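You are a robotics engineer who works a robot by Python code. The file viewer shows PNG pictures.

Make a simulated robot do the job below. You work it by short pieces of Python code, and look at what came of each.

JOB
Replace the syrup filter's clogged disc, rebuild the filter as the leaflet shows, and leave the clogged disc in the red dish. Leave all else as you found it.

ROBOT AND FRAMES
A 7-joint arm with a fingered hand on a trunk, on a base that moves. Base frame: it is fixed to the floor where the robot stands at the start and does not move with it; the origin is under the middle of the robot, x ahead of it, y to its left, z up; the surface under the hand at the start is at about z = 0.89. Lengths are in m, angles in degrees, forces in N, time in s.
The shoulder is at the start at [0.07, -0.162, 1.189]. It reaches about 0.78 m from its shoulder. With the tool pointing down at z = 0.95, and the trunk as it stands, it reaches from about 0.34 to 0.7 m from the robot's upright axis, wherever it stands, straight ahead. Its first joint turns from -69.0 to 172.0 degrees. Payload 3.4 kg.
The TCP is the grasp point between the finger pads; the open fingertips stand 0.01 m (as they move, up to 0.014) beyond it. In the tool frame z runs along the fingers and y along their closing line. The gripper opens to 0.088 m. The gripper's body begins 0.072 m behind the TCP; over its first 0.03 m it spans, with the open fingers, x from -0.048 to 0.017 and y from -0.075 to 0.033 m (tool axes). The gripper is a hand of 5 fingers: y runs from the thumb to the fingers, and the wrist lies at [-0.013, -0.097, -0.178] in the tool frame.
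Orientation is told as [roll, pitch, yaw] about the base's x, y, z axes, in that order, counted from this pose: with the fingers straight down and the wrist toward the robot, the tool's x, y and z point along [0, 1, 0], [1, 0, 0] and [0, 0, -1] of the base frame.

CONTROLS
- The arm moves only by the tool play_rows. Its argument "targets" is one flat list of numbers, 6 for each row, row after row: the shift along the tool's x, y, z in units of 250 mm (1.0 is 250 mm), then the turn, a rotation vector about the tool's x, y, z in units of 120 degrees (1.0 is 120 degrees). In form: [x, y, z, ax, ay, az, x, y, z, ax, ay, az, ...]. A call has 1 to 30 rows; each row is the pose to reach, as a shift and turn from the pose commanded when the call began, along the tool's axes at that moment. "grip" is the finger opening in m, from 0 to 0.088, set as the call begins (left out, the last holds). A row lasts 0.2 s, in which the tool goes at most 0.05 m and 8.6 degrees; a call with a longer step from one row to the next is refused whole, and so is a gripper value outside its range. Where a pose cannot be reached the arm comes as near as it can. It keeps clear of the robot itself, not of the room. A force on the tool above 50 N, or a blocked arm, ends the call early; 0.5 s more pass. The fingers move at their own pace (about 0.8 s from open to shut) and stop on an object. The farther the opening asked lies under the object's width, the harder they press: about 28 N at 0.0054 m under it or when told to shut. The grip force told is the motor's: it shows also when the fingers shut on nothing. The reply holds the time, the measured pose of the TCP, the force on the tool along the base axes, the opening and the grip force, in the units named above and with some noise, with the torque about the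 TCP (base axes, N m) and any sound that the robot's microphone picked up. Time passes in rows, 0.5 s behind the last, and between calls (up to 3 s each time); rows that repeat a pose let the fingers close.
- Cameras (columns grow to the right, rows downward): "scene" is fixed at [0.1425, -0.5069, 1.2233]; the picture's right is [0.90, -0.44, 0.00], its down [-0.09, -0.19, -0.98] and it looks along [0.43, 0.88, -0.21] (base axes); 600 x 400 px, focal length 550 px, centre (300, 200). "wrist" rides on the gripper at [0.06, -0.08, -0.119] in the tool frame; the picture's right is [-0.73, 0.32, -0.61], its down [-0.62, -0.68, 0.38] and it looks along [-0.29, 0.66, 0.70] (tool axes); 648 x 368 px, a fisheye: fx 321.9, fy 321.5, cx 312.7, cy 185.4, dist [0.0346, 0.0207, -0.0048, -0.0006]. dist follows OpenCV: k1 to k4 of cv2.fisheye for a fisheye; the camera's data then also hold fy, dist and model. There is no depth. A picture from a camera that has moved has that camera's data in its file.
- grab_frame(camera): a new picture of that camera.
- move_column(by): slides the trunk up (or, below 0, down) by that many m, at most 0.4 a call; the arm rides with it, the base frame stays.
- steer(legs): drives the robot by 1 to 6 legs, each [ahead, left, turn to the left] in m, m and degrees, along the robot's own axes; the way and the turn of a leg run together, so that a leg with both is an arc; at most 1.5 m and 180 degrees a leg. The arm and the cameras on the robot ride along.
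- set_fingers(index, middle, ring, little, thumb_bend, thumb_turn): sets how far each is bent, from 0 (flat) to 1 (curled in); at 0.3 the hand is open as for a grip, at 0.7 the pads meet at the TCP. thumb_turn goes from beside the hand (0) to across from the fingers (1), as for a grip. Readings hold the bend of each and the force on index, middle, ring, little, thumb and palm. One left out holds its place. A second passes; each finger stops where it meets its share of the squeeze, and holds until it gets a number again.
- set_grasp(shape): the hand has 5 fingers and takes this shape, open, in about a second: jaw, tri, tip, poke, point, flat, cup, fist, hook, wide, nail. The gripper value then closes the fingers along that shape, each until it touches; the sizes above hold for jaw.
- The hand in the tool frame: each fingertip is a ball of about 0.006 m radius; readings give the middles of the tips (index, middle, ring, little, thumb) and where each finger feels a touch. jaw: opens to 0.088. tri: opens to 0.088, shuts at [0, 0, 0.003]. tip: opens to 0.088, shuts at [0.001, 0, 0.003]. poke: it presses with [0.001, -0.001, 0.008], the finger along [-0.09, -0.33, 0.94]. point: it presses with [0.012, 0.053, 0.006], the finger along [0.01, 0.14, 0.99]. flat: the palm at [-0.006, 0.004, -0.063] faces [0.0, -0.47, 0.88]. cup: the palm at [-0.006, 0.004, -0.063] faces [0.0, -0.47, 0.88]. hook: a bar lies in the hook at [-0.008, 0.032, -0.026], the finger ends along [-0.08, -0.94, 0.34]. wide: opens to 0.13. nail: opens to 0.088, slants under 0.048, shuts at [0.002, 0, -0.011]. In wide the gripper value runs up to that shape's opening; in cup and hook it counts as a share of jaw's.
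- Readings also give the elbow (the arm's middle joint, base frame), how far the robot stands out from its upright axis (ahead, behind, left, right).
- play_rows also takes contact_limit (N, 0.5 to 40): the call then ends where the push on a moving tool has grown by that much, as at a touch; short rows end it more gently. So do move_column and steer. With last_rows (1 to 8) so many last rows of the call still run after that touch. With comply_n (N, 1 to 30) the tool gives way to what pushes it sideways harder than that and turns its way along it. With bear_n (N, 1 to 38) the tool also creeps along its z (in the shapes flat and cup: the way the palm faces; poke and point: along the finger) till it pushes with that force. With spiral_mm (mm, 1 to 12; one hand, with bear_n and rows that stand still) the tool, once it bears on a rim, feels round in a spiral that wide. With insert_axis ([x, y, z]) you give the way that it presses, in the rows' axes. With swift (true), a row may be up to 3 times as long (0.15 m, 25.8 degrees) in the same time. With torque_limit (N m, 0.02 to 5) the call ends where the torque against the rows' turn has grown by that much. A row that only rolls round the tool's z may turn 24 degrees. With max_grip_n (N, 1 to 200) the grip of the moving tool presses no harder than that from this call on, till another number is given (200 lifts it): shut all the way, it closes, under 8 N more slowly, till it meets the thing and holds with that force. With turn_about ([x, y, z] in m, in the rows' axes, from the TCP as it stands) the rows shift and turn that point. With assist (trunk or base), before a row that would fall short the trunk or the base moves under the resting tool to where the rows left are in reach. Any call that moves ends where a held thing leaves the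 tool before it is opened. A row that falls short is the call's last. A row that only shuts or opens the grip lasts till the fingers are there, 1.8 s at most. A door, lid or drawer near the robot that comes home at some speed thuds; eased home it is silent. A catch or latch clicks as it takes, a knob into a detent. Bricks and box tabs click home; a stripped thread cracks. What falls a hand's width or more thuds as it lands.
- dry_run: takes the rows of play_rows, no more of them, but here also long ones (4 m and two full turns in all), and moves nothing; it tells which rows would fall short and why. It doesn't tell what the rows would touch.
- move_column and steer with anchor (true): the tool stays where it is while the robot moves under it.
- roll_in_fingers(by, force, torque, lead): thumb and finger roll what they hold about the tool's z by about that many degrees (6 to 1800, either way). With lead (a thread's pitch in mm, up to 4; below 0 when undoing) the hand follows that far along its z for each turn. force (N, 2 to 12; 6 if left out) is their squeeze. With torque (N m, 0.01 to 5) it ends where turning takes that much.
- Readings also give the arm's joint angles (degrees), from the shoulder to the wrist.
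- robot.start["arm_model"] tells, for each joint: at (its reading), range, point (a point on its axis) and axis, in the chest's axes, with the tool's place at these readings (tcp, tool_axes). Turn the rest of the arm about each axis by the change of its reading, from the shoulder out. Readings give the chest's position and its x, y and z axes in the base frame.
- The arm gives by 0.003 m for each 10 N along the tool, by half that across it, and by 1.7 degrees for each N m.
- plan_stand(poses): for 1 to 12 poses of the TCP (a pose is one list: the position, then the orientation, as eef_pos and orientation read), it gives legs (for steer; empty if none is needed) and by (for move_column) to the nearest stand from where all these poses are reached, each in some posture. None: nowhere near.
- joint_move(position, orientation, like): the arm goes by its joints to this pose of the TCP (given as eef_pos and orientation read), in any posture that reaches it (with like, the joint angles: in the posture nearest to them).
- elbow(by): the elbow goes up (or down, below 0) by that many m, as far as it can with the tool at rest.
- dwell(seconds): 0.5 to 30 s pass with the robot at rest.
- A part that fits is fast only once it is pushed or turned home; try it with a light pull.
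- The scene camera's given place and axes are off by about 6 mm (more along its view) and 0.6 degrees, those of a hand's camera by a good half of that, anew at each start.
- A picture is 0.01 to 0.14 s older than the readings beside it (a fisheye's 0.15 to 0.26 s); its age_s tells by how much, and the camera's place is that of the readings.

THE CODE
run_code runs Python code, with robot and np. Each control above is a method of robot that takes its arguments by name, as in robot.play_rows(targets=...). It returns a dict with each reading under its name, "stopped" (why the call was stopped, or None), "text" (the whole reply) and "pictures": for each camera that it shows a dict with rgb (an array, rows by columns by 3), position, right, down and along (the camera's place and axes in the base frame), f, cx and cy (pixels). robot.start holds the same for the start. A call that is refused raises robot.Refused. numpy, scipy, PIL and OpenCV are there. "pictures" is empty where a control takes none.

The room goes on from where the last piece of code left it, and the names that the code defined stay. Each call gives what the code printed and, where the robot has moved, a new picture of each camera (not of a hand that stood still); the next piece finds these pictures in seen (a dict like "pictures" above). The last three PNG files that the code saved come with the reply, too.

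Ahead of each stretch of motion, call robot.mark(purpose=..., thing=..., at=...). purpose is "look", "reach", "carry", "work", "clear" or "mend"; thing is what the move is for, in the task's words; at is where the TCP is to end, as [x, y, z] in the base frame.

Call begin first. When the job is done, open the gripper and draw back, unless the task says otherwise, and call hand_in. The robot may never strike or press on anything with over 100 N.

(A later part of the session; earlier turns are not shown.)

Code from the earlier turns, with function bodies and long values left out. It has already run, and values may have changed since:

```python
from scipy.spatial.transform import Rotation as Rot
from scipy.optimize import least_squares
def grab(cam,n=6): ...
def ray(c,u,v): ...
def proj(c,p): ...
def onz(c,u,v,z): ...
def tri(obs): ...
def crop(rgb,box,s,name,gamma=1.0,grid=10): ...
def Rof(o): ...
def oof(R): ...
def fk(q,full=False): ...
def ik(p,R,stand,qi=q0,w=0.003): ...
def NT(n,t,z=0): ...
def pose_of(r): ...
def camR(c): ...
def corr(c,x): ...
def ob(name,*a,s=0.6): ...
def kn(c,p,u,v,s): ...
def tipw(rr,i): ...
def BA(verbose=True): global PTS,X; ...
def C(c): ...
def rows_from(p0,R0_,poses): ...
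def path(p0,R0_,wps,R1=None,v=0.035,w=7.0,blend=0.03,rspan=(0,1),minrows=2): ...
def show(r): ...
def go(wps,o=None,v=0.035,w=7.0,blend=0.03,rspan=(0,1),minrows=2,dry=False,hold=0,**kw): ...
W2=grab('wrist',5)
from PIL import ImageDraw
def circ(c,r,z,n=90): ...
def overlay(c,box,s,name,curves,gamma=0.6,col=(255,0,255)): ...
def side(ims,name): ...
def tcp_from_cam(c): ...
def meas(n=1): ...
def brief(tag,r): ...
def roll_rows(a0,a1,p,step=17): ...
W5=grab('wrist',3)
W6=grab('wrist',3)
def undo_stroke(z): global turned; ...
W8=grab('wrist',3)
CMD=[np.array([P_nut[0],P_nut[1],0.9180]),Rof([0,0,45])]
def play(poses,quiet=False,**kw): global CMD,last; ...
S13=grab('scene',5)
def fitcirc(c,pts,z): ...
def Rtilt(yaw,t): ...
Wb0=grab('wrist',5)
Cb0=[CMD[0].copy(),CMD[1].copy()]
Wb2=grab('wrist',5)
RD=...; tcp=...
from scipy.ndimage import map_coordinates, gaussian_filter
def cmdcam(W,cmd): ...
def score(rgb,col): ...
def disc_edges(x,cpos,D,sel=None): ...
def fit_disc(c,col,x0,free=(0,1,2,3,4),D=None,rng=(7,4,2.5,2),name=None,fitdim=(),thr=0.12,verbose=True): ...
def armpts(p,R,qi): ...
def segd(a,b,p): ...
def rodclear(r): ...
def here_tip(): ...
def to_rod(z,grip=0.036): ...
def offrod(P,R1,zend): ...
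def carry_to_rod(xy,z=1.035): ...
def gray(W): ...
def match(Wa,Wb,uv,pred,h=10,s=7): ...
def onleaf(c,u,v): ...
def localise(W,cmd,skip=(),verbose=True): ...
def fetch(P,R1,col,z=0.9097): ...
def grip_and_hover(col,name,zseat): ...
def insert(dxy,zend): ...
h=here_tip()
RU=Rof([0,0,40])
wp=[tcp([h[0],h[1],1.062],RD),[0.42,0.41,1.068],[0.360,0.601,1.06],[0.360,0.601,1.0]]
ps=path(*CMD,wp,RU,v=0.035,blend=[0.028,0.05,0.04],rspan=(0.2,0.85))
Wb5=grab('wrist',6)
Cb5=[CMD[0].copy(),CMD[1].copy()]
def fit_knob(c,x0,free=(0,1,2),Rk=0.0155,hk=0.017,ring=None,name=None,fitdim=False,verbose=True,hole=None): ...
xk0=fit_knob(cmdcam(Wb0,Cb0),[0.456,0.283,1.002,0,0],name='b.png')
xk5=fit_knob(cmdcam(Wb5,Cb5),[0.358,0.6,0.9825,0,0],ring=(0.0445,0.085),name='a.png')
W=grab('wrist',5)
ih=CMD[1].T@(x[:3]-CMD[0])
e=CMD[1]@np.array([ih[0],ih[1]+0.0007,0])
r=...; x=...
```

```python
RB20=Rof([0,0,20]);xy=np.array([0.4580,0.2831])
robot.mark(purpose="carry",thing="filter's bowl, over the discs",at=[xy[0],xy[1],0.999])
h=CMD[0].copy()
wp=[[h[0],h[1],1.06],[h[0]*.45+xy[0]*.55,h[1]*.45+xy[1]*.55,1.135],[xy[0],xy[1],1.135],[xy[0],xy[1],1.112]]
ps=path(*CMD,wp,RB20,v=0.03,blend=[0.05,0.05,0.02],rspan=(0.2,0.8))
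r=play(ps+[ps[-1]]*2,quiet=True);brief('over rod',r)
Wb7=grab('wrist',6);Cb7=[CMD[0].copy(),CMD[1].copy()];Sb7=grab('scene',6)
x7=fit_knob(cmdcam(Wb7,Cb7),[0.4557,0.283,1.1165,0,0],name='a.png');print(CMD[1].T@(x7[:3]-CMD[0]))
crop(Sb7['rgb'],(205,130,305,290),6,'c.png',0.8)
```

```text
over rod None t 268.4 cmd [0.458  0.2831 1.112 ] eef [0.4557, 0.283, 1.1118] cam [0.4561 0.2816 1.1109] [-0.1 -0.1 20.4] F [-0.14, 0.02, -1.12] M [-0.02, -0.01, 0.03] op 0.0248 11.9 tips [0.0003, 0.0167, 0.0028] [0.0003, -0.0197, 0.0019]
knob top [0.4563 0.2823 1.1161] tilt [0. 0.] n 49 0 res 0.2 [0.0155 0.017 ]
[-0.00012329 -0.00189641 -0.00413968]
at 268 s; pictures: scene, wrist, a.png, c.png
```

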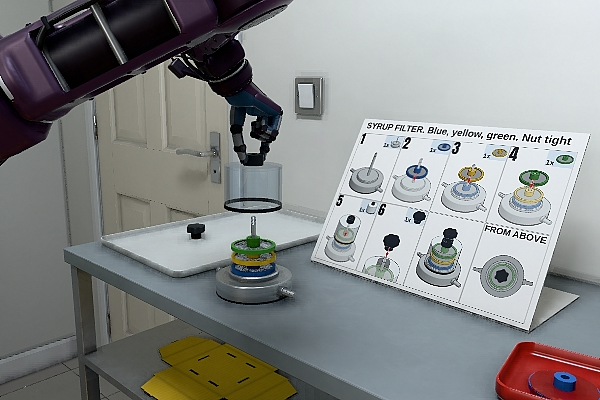

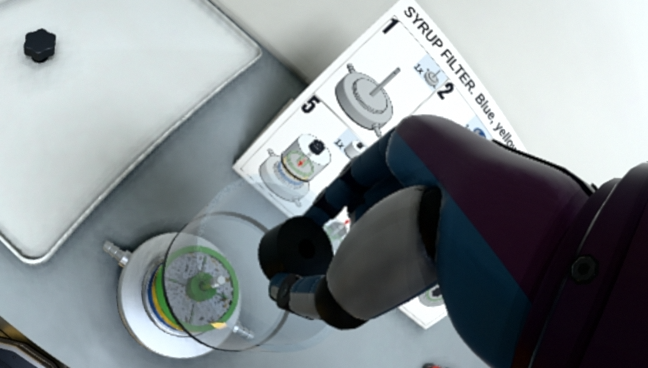

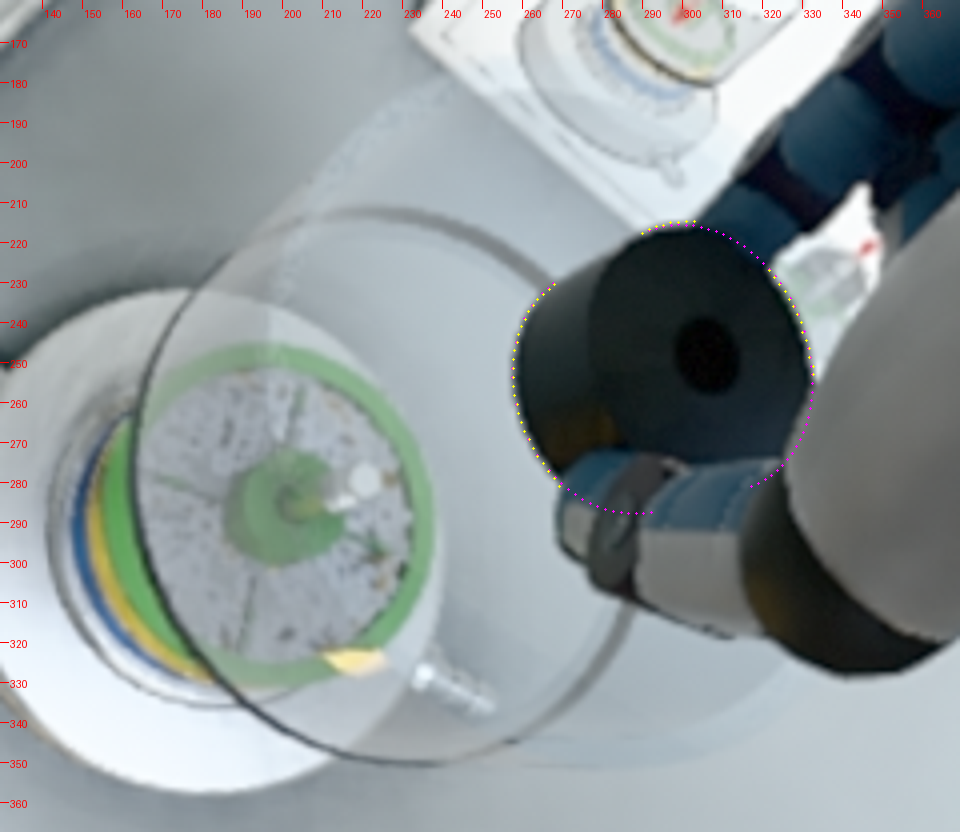

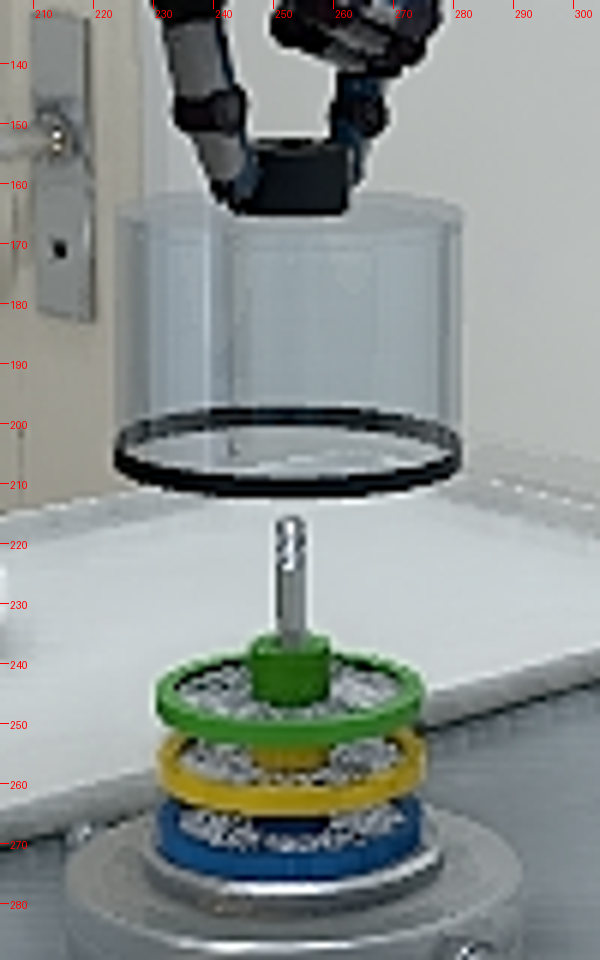

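```python
c7=cmdcam(Wb7,Cb7);print(onz(c7,220.7,279.2,1.015))
fit_knob(c7,x7,ring=(0.0453,0.085),free=(0,1,2,3,4))
r=go([[0.4579,0.2834,1.035]],v=0.016,hold=2,quiet=True);brief('down',r)
Wb8=grab('wrist',6);Cb8=[CMD[0].copy(),CMD[1].copy()];Sb8=grab('scene',6);c8=cmdcam(Wb8,Cb8)
x8=fit_knob(c8,[0.4562,0.2826,1.039,0,0],name='a.png')
_score=score
def score(rgb,col):
    return _score(rgb,'g')*3.0 if col=='G' else _score(rgb,col)
xg8=fit_disc(c8,'G',[0.456,0.283,0.9645,0,0],free=(0,1,2),name='b.png')
xg0=fit_disc(cmdcam(Wb0,Cb0),'G',[0.456,0.283,0.9645,0,0],free=(0,1,2));print('ref knob',xk0[:3])
fit_disc(cmdcam(Wb2,[np.array([0.4564,0.2839,1.02]),RB20]),'G',[0.456,0.283,0.9645,0,0],free=(0,1,2));fit_knob(cmdcam(Wb2,[np.array([0.4564,0.2839,1.02]),RB20]),[0.4557,0.283,1.024,0,0])
crop(Sb8['rgb'],(215,185,295,290),9,'c.png',0.8)
```

```text
[0.45687772 0.28355946 1.015     ]
knob top [0.4535 0.2829 1.1205] tilt [-1.  -0.9] n 36 65 res 0.23 [0.0155 0.017 ]
down None t 270.1 cmd [0.4579 0.2834 1.035 ] eef [0.4579, 0.2835, 1.0341] cam [0.4583 0.2841 1.0339] [-0.2 -0.1 20.5] F [0.25, -0.22, -1.18] M [-0.04, 0.0, 0.02] op 0.0247 12.1 tips [0.0003, 0.0167, 0.0028] [0.0003, -0.0197, 0.0019]
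knob top [0.4558 0.283  1.0394] tilt [0. 0.] n 49 0 res 0.21 [0.0155 0.017 ]
G bottom [0.4543 0.2846 0.9669] tilt [0. 0.] n 219 rms 0.4 {}
G bottom [0.4546 0.283  0.9651] tilt [0. 0.] n 157 rms 0.59 {}
ref knob [0.45570537 0.28298837 1.00269834]
G bottom [0.4535 0.2831 0.9678] tilt [0. 0.] n 192 rms 0.49 {}
knob top [0.4551 0.282  1.0242] tilt [0. 0.] n 42 0 res 0.18 [0.0155 0.017 ]
at 270 s; pictures: scene, wrist, a.png, b.png, c.png
```

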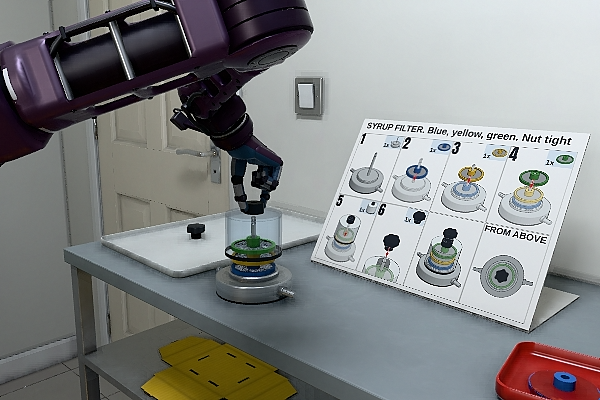

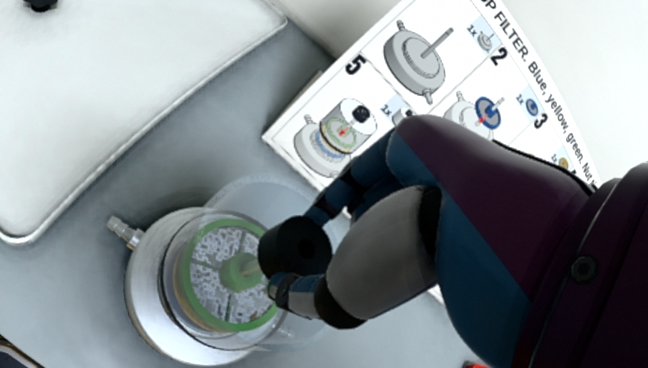

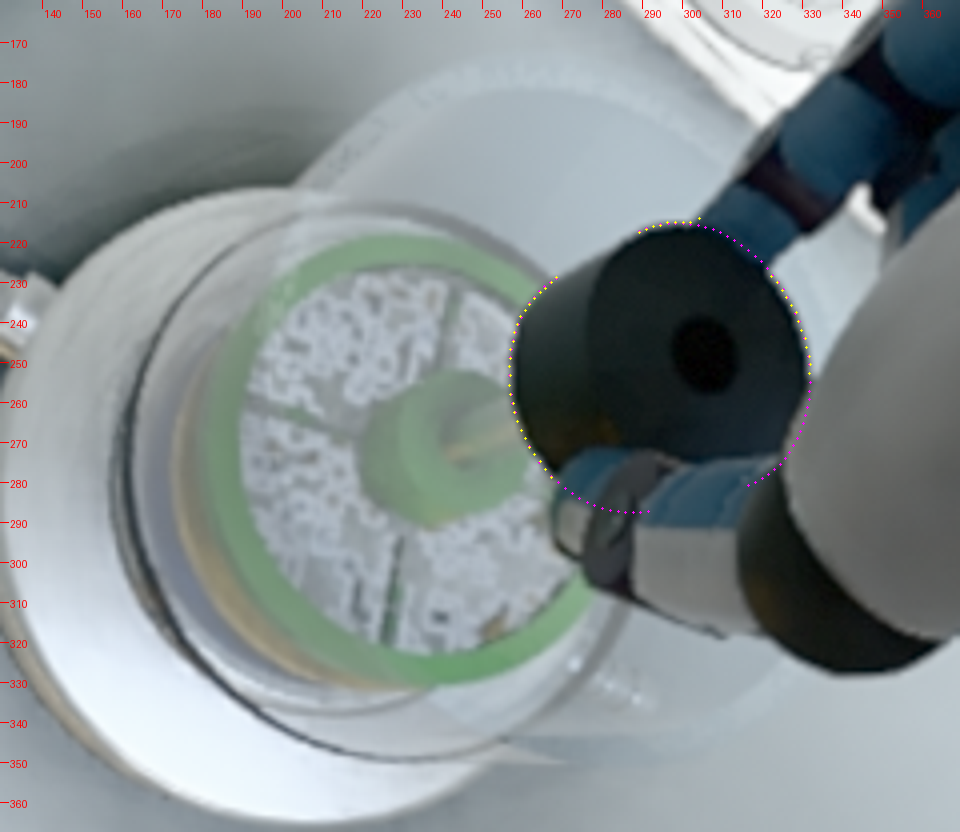

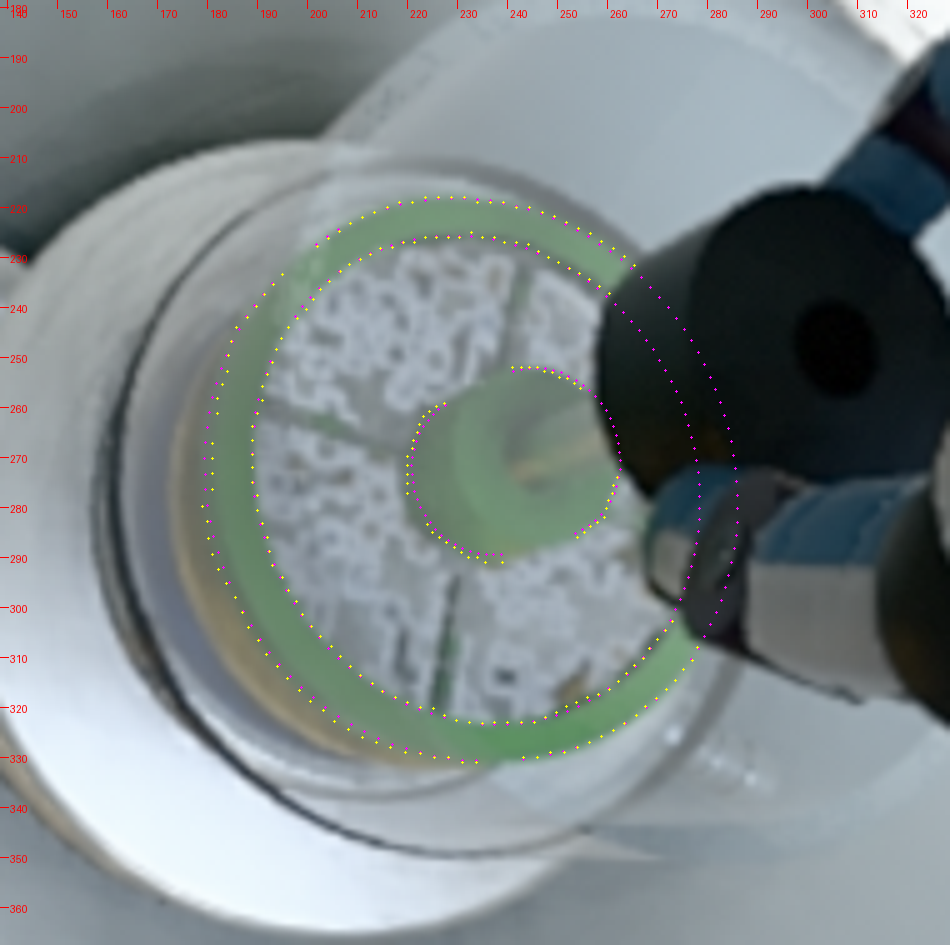

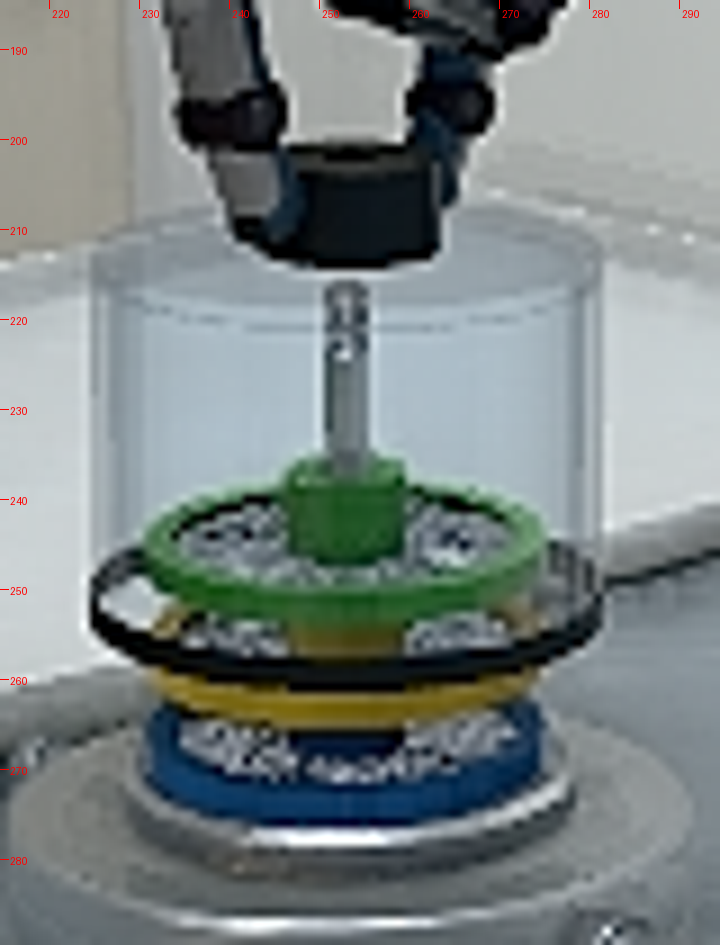

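```python
xy=CMD[0][:2]+[0,0.0008]
r=go([[*xy,1.032],[*xy,0.993]],v=0.005,blend=0.001,contact_limit=3.5)
print(CMD[0])
S=grab('scene',5);side([crop(s['rgb'],(210,195,300,305),8,None,0.7) for s in (S13,S)],'c.png')
```

```text
time: 272.8 | eef_pos: [0.4577, 0.285, 0.9995] | orientation: [-0.2, -0.1, 20.4] | ft_force: [-0.3, 0.2, 0.2] | moment: [0.01, -0.07, 0.0] | opening: 0.0249 | grasp_force: 11.6 | bend: [0.59, 1.0, 1.0, 1.0, 0.56, 1.0] | finger forces: [11.4, 0.0, 0.0, 0.0, 11.2, 0.0] | fingertips: [[0.0003, 0.0167, 0.0028], [-0.0066, -0.0018, -0.0483], [-0.0205, -0.0037, -0.0547], [-0.0312, -0.0057, -0.0588], [0.0003, -0.0197, 0.0019]] | touch: [[-0.0005, 0.0136, 0.0035], -, -, -, [0.0007, -0.0166, 0.0015]] | joint angles: [116.5, 48.1, -124.5, 125.2, -123.6, 63.0, -90.3] | joints allow a turn about the tool's z of: [100.0, -50.0] | stopped in row 11: the force on the tool changed by as much as was asked; the commanded pose now lies on the row's line, as far along as the tool got
[0.4579     0.2842     0.99916865]
at 273 s; pictures: scene, wrist, c.png
```

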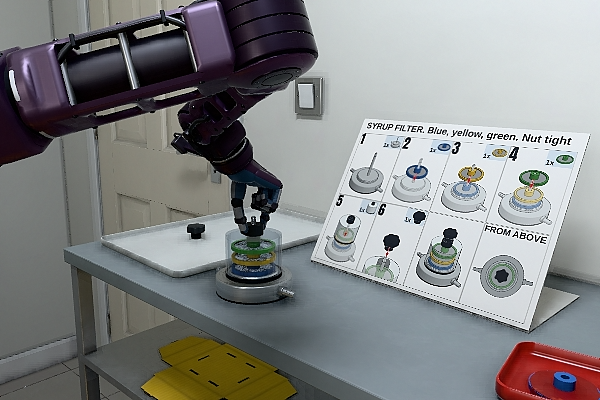

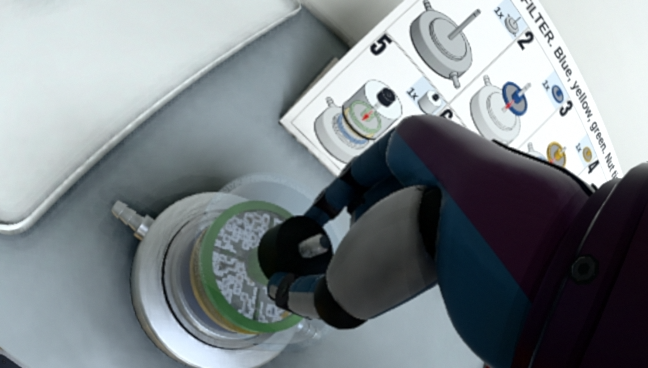

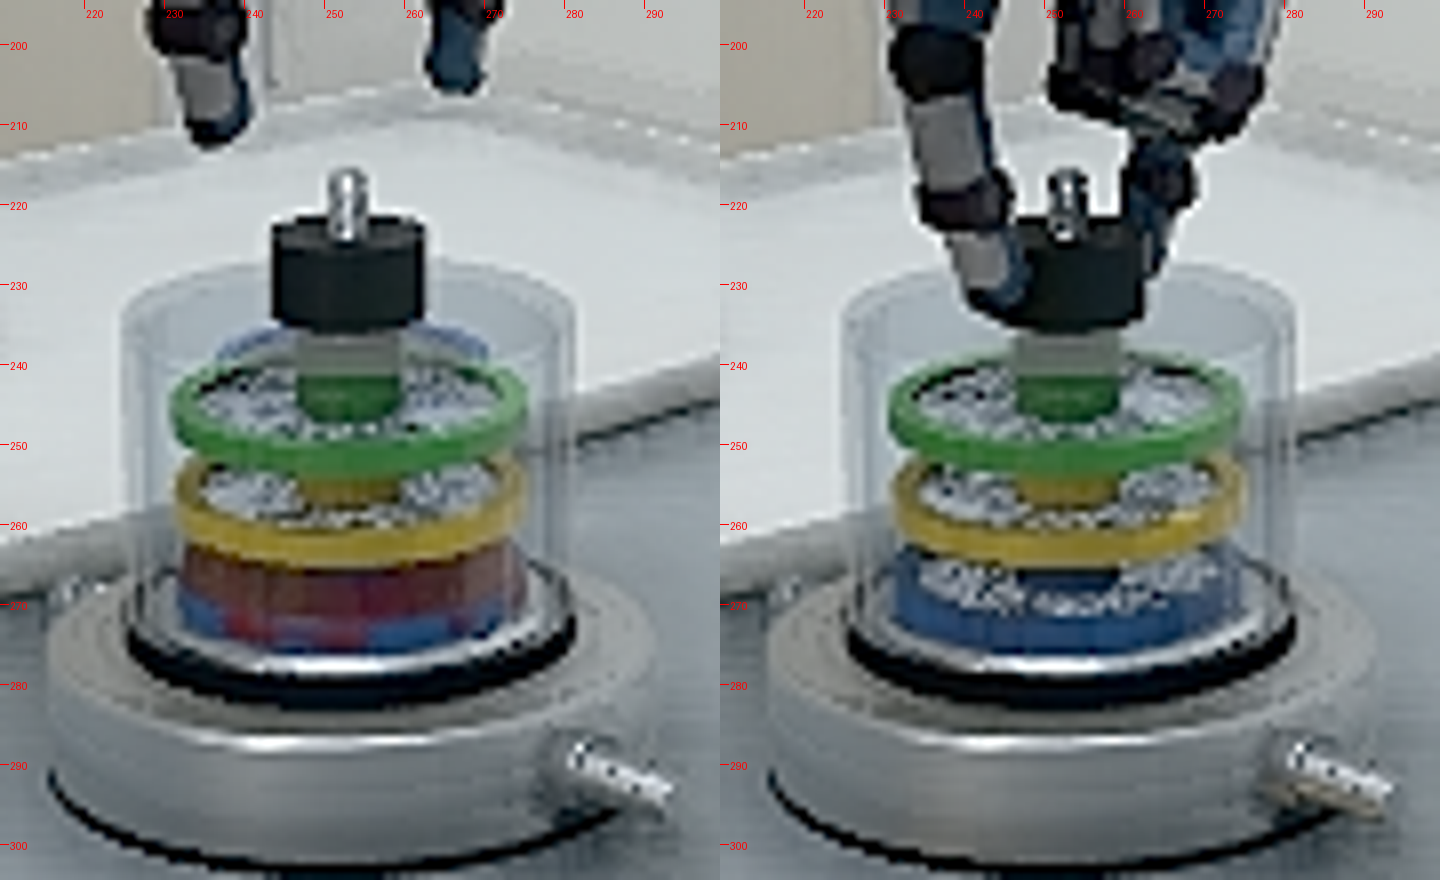

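```python
robot.mark(purpose="clear",thing="filter's bowl",at=[float(a) for a in CMD[0]])
r=play([tuple(CMD)],grip=0.05,quiet=True);brief('open',r)
Wb9=grab('wrist',6);Cb9=[CMD[0].copy(),CMD[1].copy()];xk9=fit_knob(cmdcam(Wb9,Cb9),[0.456,0.283,1.003,0,0])
robot.mark(purpose="reach",thing="nut",at=[0.4535,0.607,0.917])
h=CMD[0].copy();RN=Rof([0,0,45])
wp=[[h[0],h[1],1.06],[0.455,0.42,1.06],[0.454,0.6065,1.01],[0.454,0.6065,0.942]]
ps=path(*CMD,wp,RN,v=0.035,blend=[0.028,0.06,0.05],rspan=(0.15,0.85))
r=play(ps+[ps[-1]]*2,quiet=True);brief('over nut',r)
Wt0=grab('wrist',6);Ct0=[CMD[0].copy(),CMD[1].copy()]
def fit_nut(c,x0,free=(0,1,2,5),dim=None,fitdim=False,name=None,verbose=True,thr=55):
    """x: top centre xyz, tilt xy, lobe phase"""
    x=np.array(x0,float);L=gaussian_filter(np.asarray(c['rgb']).mean(2),0.5);cp=np.array(c['position']);dim=np.array(NDIM if dim is None else dim)
    a=np.arange(120)*2*np.pi/120
    def geo(x,dim,h,da=0):
        r=dim[0]+dim[1]*np.cos(6*(a+da));R=Rot.from_rotvec([x[3],x[4],0]).as_matrix()
        return np.c_[r*np.cos(a+da+x[5]),r*np.sin(a+da+x[5]),np.full(len(a),-h)]@R.T+x[:3]
    for Rg in (7,4,2.5,2):
        T=geo(x,dim,0,1e-3)-geo(x,dim,0);T/=np.linalg.norm(T,axis=1)[:,None];N=np.cross(T,[0,0,1.])
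        dd=cp-geo(x,dim,0);dd[:,2]=0;f=(N*dd).sum(1)/np.linalg.norm(dd,axis=1);far=f<-.05;near=f>.05
        pts=lambda x,dim:np.vstack([geo(x,dim,0)[far],geo(x,dim,dim[2])[near]])
        P=pts(x,dim);Tw=np.vstack([T[far],T[near]]);Nw=np.vstack([N[far],N[near]]);uv=proj(c,P)
        tv=proj(c,P+Tw*1e-4)-uv;nv=np.c_[tv[:,1],-tv[:,0]];nv/=np.linalg.norm(nv,axis=1)[:,None];nv*=np.sign((nv*(proj(c,P+Nw*1e-4)-uv)).sum(1))[:,None]
        ts=np.arange(-Rg,Rg+.01,.1)
        def samp(t):
            q=uv[:,None,:]+nv[:,None,:]*np.asarray(t)[...,None];return map_coordinates(L,[q[...,1],q[...,0]],order=1,mode='nearest')
        g=samp(ts[None]+1)-samp(ts[None]-1);i=g.argmax(1);tb=ts[i]
        ok=(g.max(1)>20)&(i>0)&(i<len(ts)-1)&(samp(tb[:,None]-2.5)[:,0]<thr)&(samp(tb[:,None]+2.5)[:,0]>70);E=uv+nv*tb[:,None]
        def un(z):
            y=x.copy();y[list(free)]=z[:len(free)];return y,(z[len(free):] if fitdim else dim)
        s=least_squares(lambda z:((proj(c,pts(*un(z)))-E)*nv).sum(1)[ok],np.r_[x[list(free)],dim if fitdim else []],loss='cauchy',f_scale=.6,x_scale=np.r_[np.array([1e-3,1e-3,1e-3,.02,.02,.02])[list(free)],[1e-3]*(3*fitdim)]);x,dim=un(s.x)
    if verbose: print('nut top',x[:3].round(4),'tilt',np.degrees(x[3:5]).round(1),'lobe',round(np.degrees(x[5])%60,1),'n',ok.sum(),'res',np.median(np.abs(s.fun)).round(2),dim.round(4))
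    if name:
        box=(200,170,360,330);im=crop(c['rgb'],box,6,None,0.5);d=ImageDraw.Draw(im)
        for u,v in (proj(c,pts(x,dim))-box[:2]+.5)*6: d.ellipse([u-1,v-1,u+1,v+1],fill=(255,0,255))
        for u,v in (E[ok]-box[:2]+.5)*6: d.ellipse([u-1,v-1,u+1,v+1],fill=(255,255,0))
        im.save(name)
    return x
NDIM=[0.0185,0.0015,0.012]
xt0=fit_nut(cmdcam(Wt0,Ct0),[0.454,0.606,0.9205,0,0,np.radians(15)],name='a.png')
fit_nut(cmdcam(Wt0,Ct0),xt0*[1,1,0,1,1,1]+[0,0,0.921,0,0,0],free=(0,1,5),fitdim=True,name='b.png')
fit_nut(C(W2),[0.455,0.284,1.029,0,0,np.radians(21)],free=(0,1,5),fitdim=True)
```

```text
open None t 274.3 cmd [0.4579 0.2842 0.9992] eef [0.4577, 0.2849, 0.9994] cam [0.4579 0.284  0.9988] [-0.1 -0.2 20.4] F [0.05, 0.21, 0.13] M [-0.04, 0.0, -0.03] op 0.0518 0.0 tips [-0.0004, 0.0309, 0.0043] [-0.0003, -0.0315, 0.002]
knob top [0.4552 0.2839 1.0045] tilt [0. 0.] n 77 0 res 0.11 [0.0155 0.017 ]
over nut None t 278.1 cmd [0.454  0.6065 0.942 ] eef [0.4528, 0.6064, 0.9416] cam [0.452  0.6071 0.9412] [-0.1 -0.1 45.2] F [0.45, 0.18, -0.07] M [-0.02, 0.03, 0.0] op 0.0518 0.0 tips [-0.0004, 0.0309, 0.0043] [-0.0003, -0.0315, 0.002]
nut top [0.4514 0.6074 0.9236] tilt [0. 0.] lobe 7.5 n 87 res 0.12 [0.0185 0.0015 0.012 ]
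nut top [0.4531 0.6076 0.921 ] tilt [0. 0.] lobe 7.4 n 86 res 0.12 [0.0189 0.0016 0.012 ]
nut top [0.4545 0.2846 1.029 ] tilt [0. 0.] lobe 22.5 n 82 res 0.18 [0.0187 0.0016 0.0119]
at 278 s; pictures: scene, wrist, a.png, b.png
```

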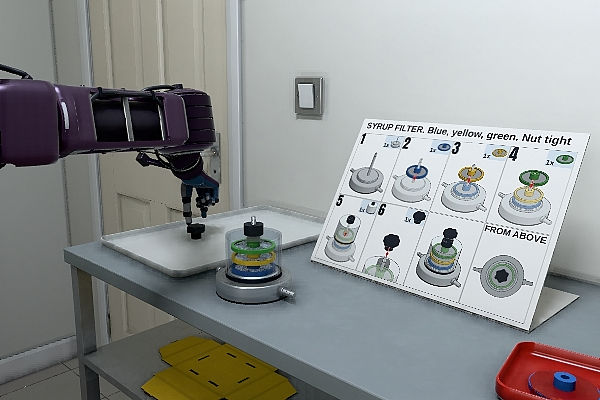

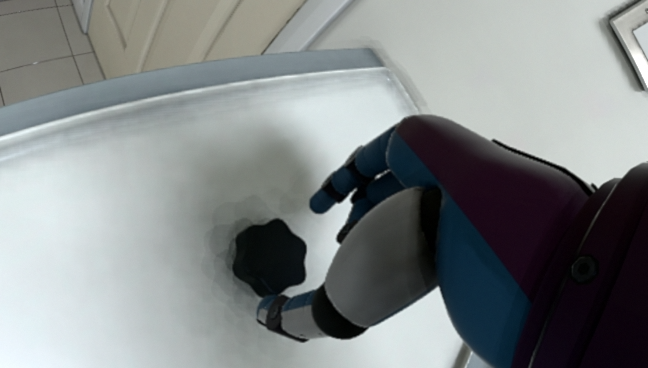

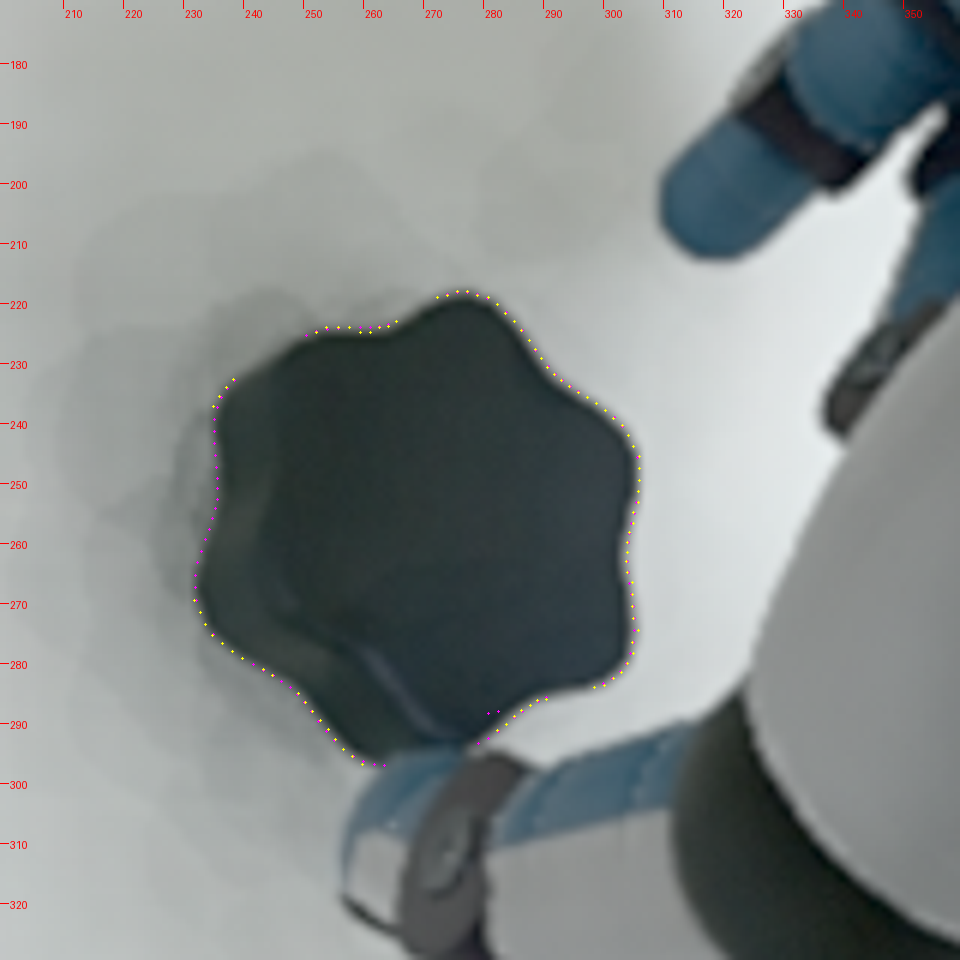

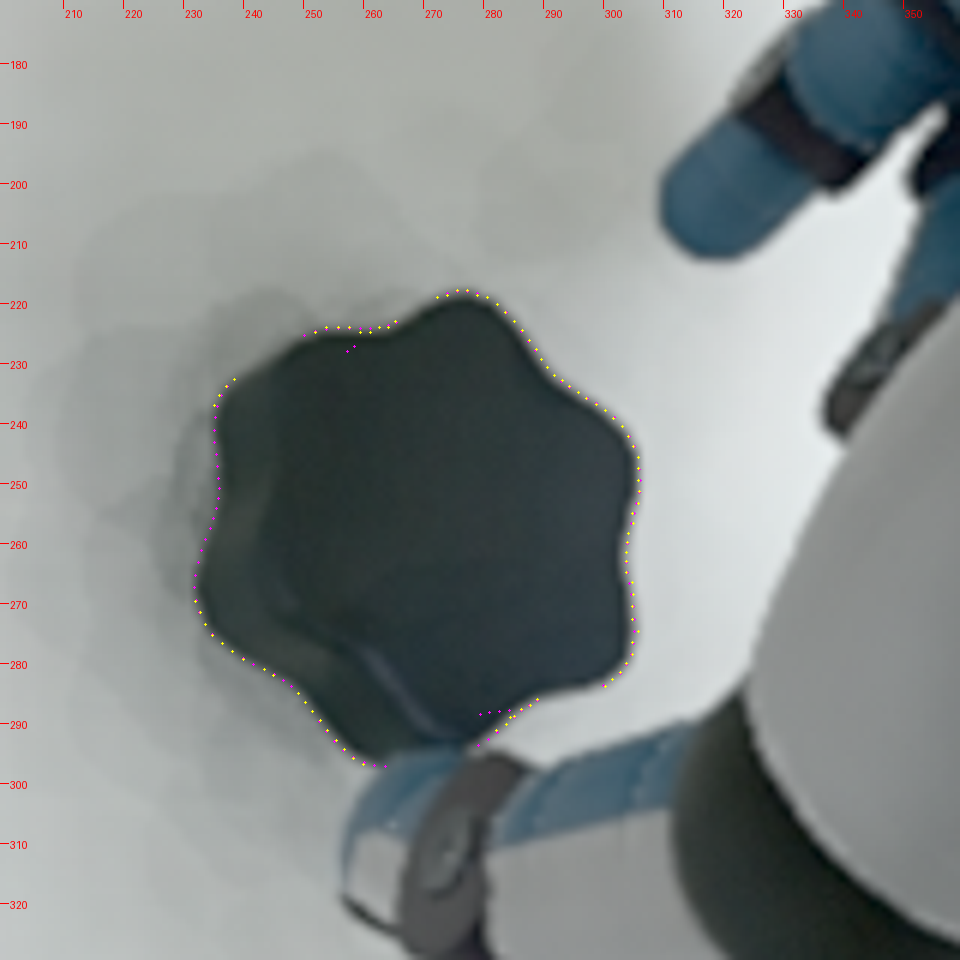

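```python
NDIM=[0.0188,0.0016,0.012]
xt0=fit_nut(cmdcam(Wt0,Ct0),xt0)
RN=Rof([0,0,37.5]);p=np.array([xt0[0],xt0[1],xt0[2]-0.0035])+RN[:,1]*0.0005
r=go([p+[0,0,0.012],p],RN,v=0.009,blend=0.005,rspan=(0,0.6),hold=2,quiet=True);brief('down',r)
W=grab('wrist',5);x=fit_nut(cmdcam(W,CMD),xt0);ih=CMD[1].T@(x[:3]-CMD[0]);print(ih)
e=CMD[1]@np.array([ih[0],ih[1]+0.0005,0])
if np.linalg.norm(e)<0.003:
    r=play([(CMD[0]+e,CMD[1])]*6,grip=0,max_grip_n=11)
    Wt1=grab('wrist',5);Ct1=[CMD[0].copy(),CMD[1].copy()]
    xt1=fit_nut(cmdcam(Wt1,Ct1),x,name='a.png');print(CMD[1].T@(xt1[:3]-CMD[0]))
```

```text
nut top [0.4527 0.6076 0.9216] tilt [0. 0.] lobe 7.4 n 85 res 0.11 [0.0188 0.0016 0.012 ]
down None t 279.6 cmd [0.4531 0.6079 0.9181] eef [0.4514, 0.6086, 0.9175] cam [0.4523 0.6087 0.9178] [-0.   0.1 37.6] F [0.23, -0.05, 0.13] M [0.01, -0.02, -0.01] op 0.0518 0.0 tips [-0.0004, 0.0309, 0.0043] [-0.0003, -0.0315, 0.002]
nut top [0.4534 0.6079 0.9218] tilt [0. 0.] lobe 7.5 n 53 res 0.13 [0.0188 0.0016 0.012 ]
[-0.00012293  0.00028892 -0.00366489]
time: 281.6 | eef_pos: [0.4512, 0.6088, 0.9176] | orientation: [0.0, 0.0, 37.6] | ft_force: [0.2, -0.2, 0.7] | mean force: [-0.19, -0.08, 0.24] | moment: [0.0, -0.02, 0.02] | opening: 0.032 | grasp_force: 11.1 | bend: [0.56, 0.98, 0.99, 1.0, 0.55, 1.0] | finger forces: [9.9, 0.1, 0.0, 0.0, 10.1, 0.0] | fingertips: [[-0.0001, 0.0211, 0.0033], [-0.0071, -0.0028, -0.0457], [-0.0202, -0.0055, -0.0521], [-0.03, -0.0067, -0.0569], [-0.0003, -0.0235, 0.0016]] | touch: [[0.0006, 0.0183, 0.0037], -, -, -, [0.0013, -0.0189, 0.0026]] | joint angles: [82.1, -6.1, -96.4, 56.4, -125.2, 58.7, -120.5] | joints allow a turn about the tool's z of: [40.0, -30.0]
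nut top [0.4502 0.6075 0.9239] tilt [0. 0.] lobe 8.5 n 38 res 0.22 [0.0188 0.0016 0.012 ]
[ 0.00164473 -0.00328598 -0.00583918]
at 282 s; pictures: scene, wrist, a.png
```

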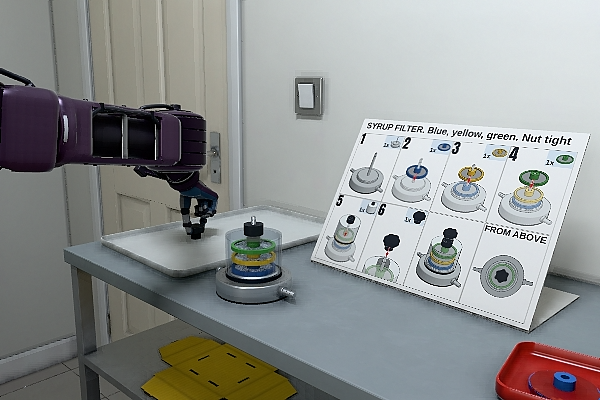

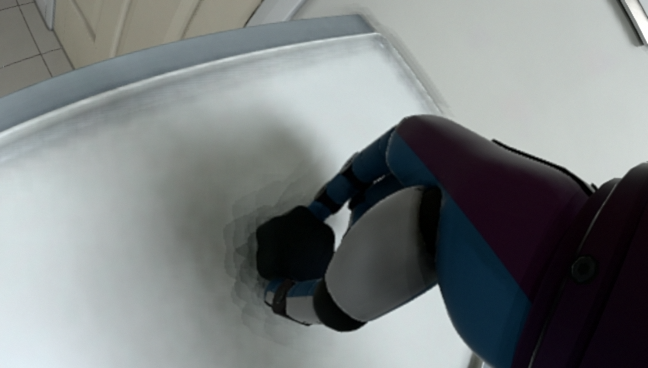

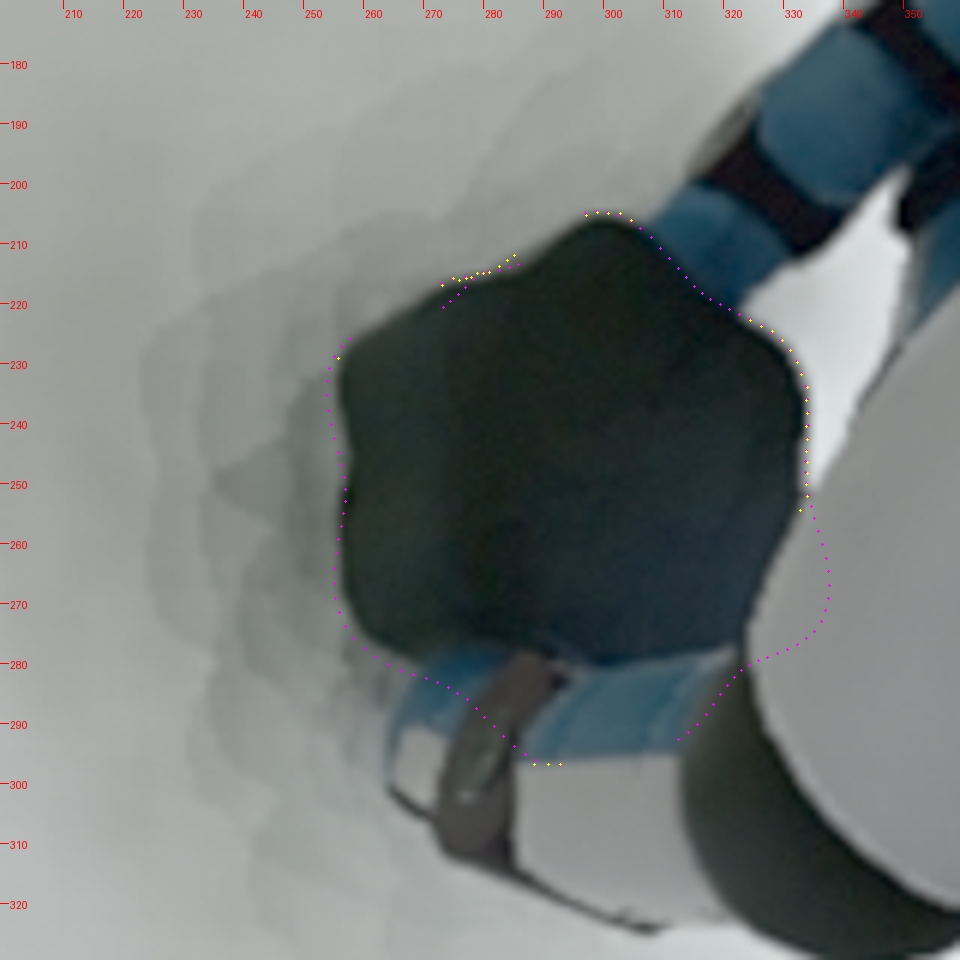

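```python
RS=Rof([0,0,62]);xy=np.array([0.4570,0.2840])
robot.mark(purpose="carry",thing="nut, onto the rod",at=[xy[0],xy[1],1.031])
h=CMD[0].copy()
wp=[[h[0],h[1],1.0],[xy[0],0.42,1.07],[xy[0],xy[1],1.07],[xy[0],xy[1],1.044]]
ps=path(*CMD,wp,RS,v=0.032,blend=[0.05,0.06,0.022],rspan=(0.3,0.9))
d=robot.dry_run(targets=rows_from(*CMD,ps))['text'];print(len(ps),d[:200])
if d.startswith('every'):
    r=play(ps+[ps[-1]]*2,quiet=True);brief('over rod',r)
    Wt2=grab('wrist',6);Ct2=[CMD[0].copy(),CMD[1].copy()];St2=grab('scene',6);c=cmdcam(Wt2,Ct2)
    xt2=fit_nut(c,[xy[0],xy[1],1.0477,0,0,np.radians(32)],free=(0,1,5),name='a.png');print(CMD[1].T@(xt2[:3]-CMD[0]))
    fit_nut(c,xt2)
    xk=fit_knob(c,[0.4555,0.2838,1.004,0,0],free=(0,1),name='b.png')
    fit_disc(c,'G',[0.456,0.283,0.9665,0,0],free=(0,1,2))
    crop(St2['rgb'],(225,180,285,245),14,'c.png',0.6)
```

```text
17 every row is in reach
fingertips at the last pose, as now bent (base frame): [[0.466, 0.303, 1.04], [0.461, 0.279, 1.089], [0.472, 0.269, 1.095], [0.479, 0.264, 1.1], [0.446, 0.264, 1.041]]
over rod None t 285.6 cmd [0.457 0.284 1.044] eef [0.4561, 0.2848, 1.0431] cam [0.4554 0.2837 1.0438] [ 0.1 -0.  61.8] F [-0.11, 0.24, -0.59] M [0.0, 0.01, 0.0] op 0.0317 10.8 tips [-0.0001, 0.0211, 0.0033] [0.0005, -0.023, 0.0028]
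nut top [0.4558 0.2832 1.0477] tilt [0. 0.] lobe 31.3 n 44 res 0.29 [0.0188 0.0016 0.012 ]
[ 0.00065291 -0.00129454 -0.0037    ]
nut top [0.4555 0.2829 1.0482] tilt [0. 0.] lobe 31.2 n 44 res 0.27 [0.0188 0.0016 0.012 ]
knob top [0.4566 0.2821 1.004 ] tilt [0. 0.] n 42 0 res 0.1 [0.0155 0.017 ]
G bottom [0.4552 0.2818 0.9673] tilt [0. 0.] n 191 rms 0.3 {}
at 286 s; pictures: scene, wrist, a.png, b.png, c.png
```

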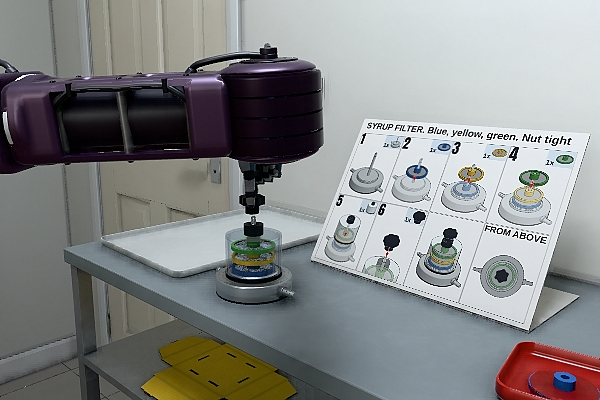

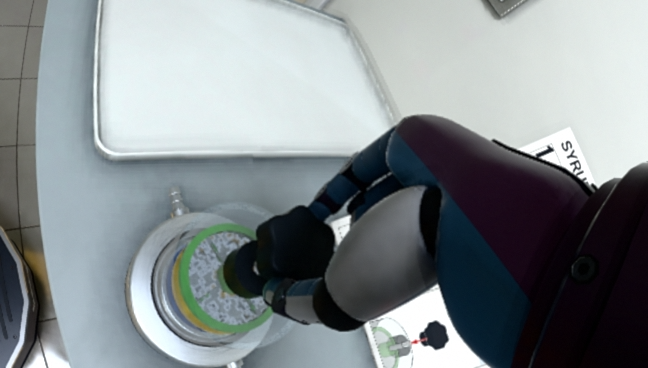

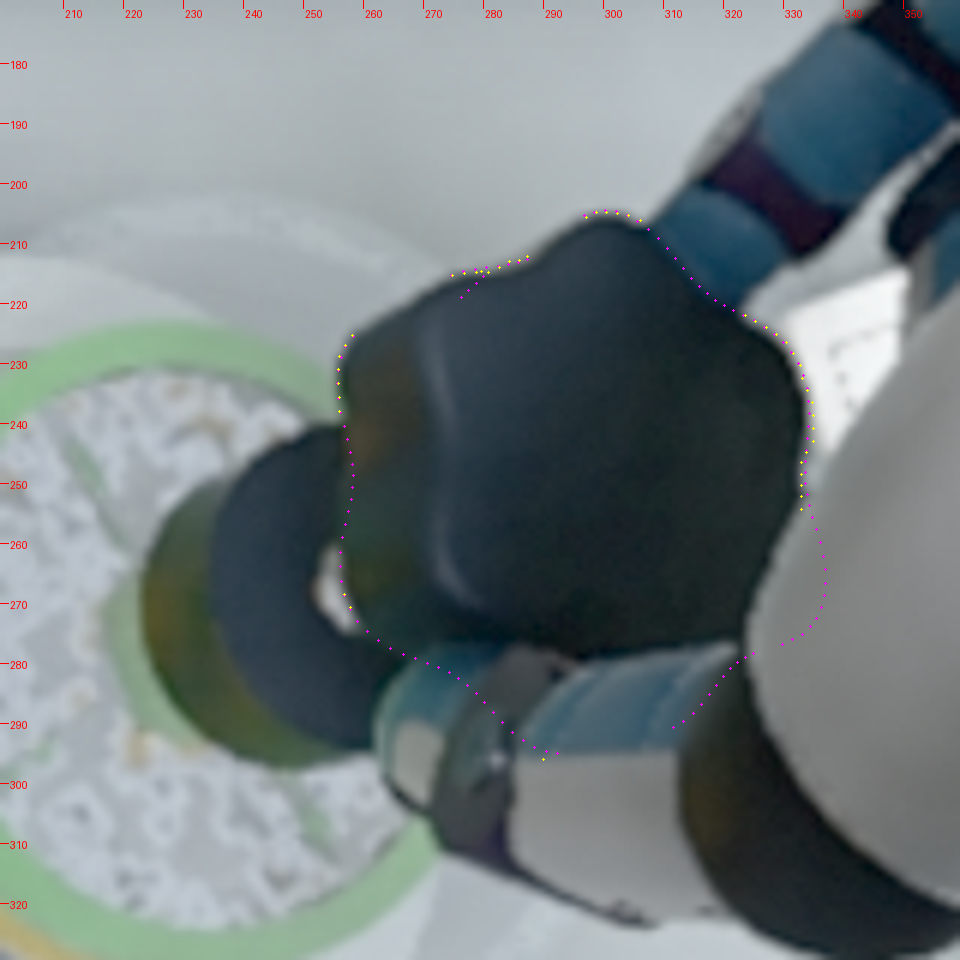

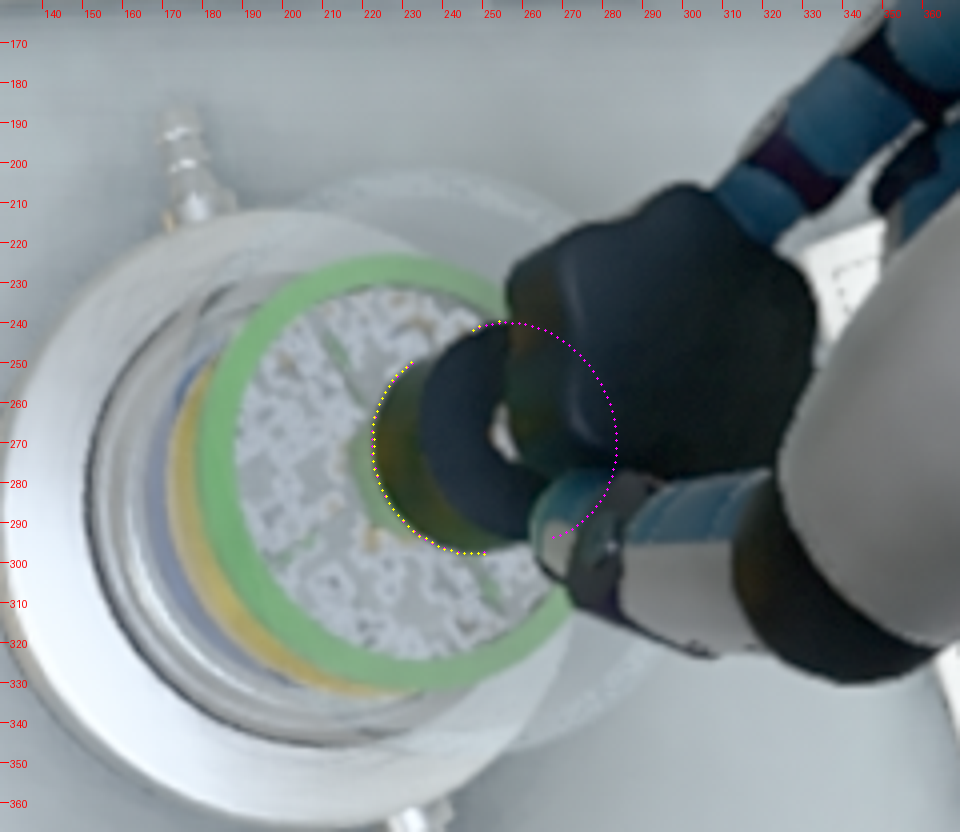

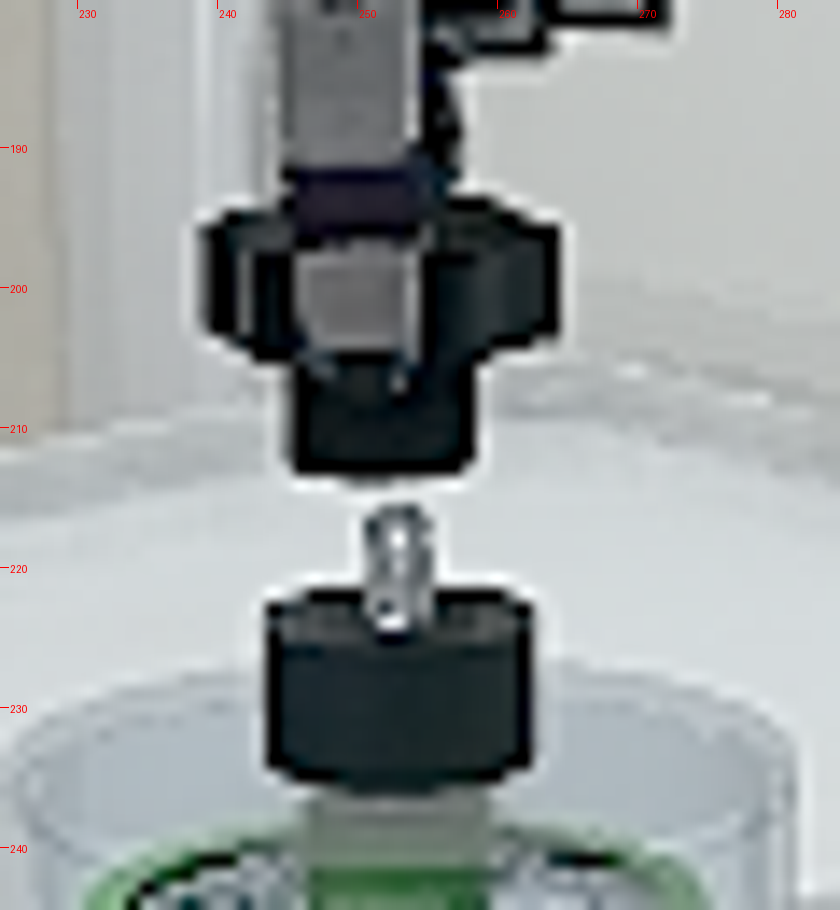

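```python
for W,dz in ((W5,0.0015),(W6,0.0028),(W8,0.0045)):
    c=C(W);k=fit_knob(c,[0.4565,0.283,1.003,0,0],free=(0,1),verbose=False);n=fit_nut(c,[0.4565,0.283,1.030+dz,0,0,np.radians(32)],free=(0,1,5),verbose=False,thr=60)
    print(k[:3].round(4),n[:3].round(4),(k-n[:5])[:2].round(4))
print(xk[:3],xt2[:3],(xk-xt2[:5])[:2])
```

```text
[0.4551 0.2837 1.003 ] [0.4553 0.2837 1.0315] [-0.0002  0.0001]
[0.4554 0.2845 1.003 ] [0.4554 0.2843 1.0328] [0.     0.0002]
[0.4563 0.2836 1.003 ] [0.4561 0.2833 1.0345] [0.0002 0.0003]
[0.45664544 0.28211919 1.004     ] [0.45581577 0.28316351 1.0477    ] [ 0.00082967 -0.00104431]
at 286 s; pictures: none, as the robot has not moved
```

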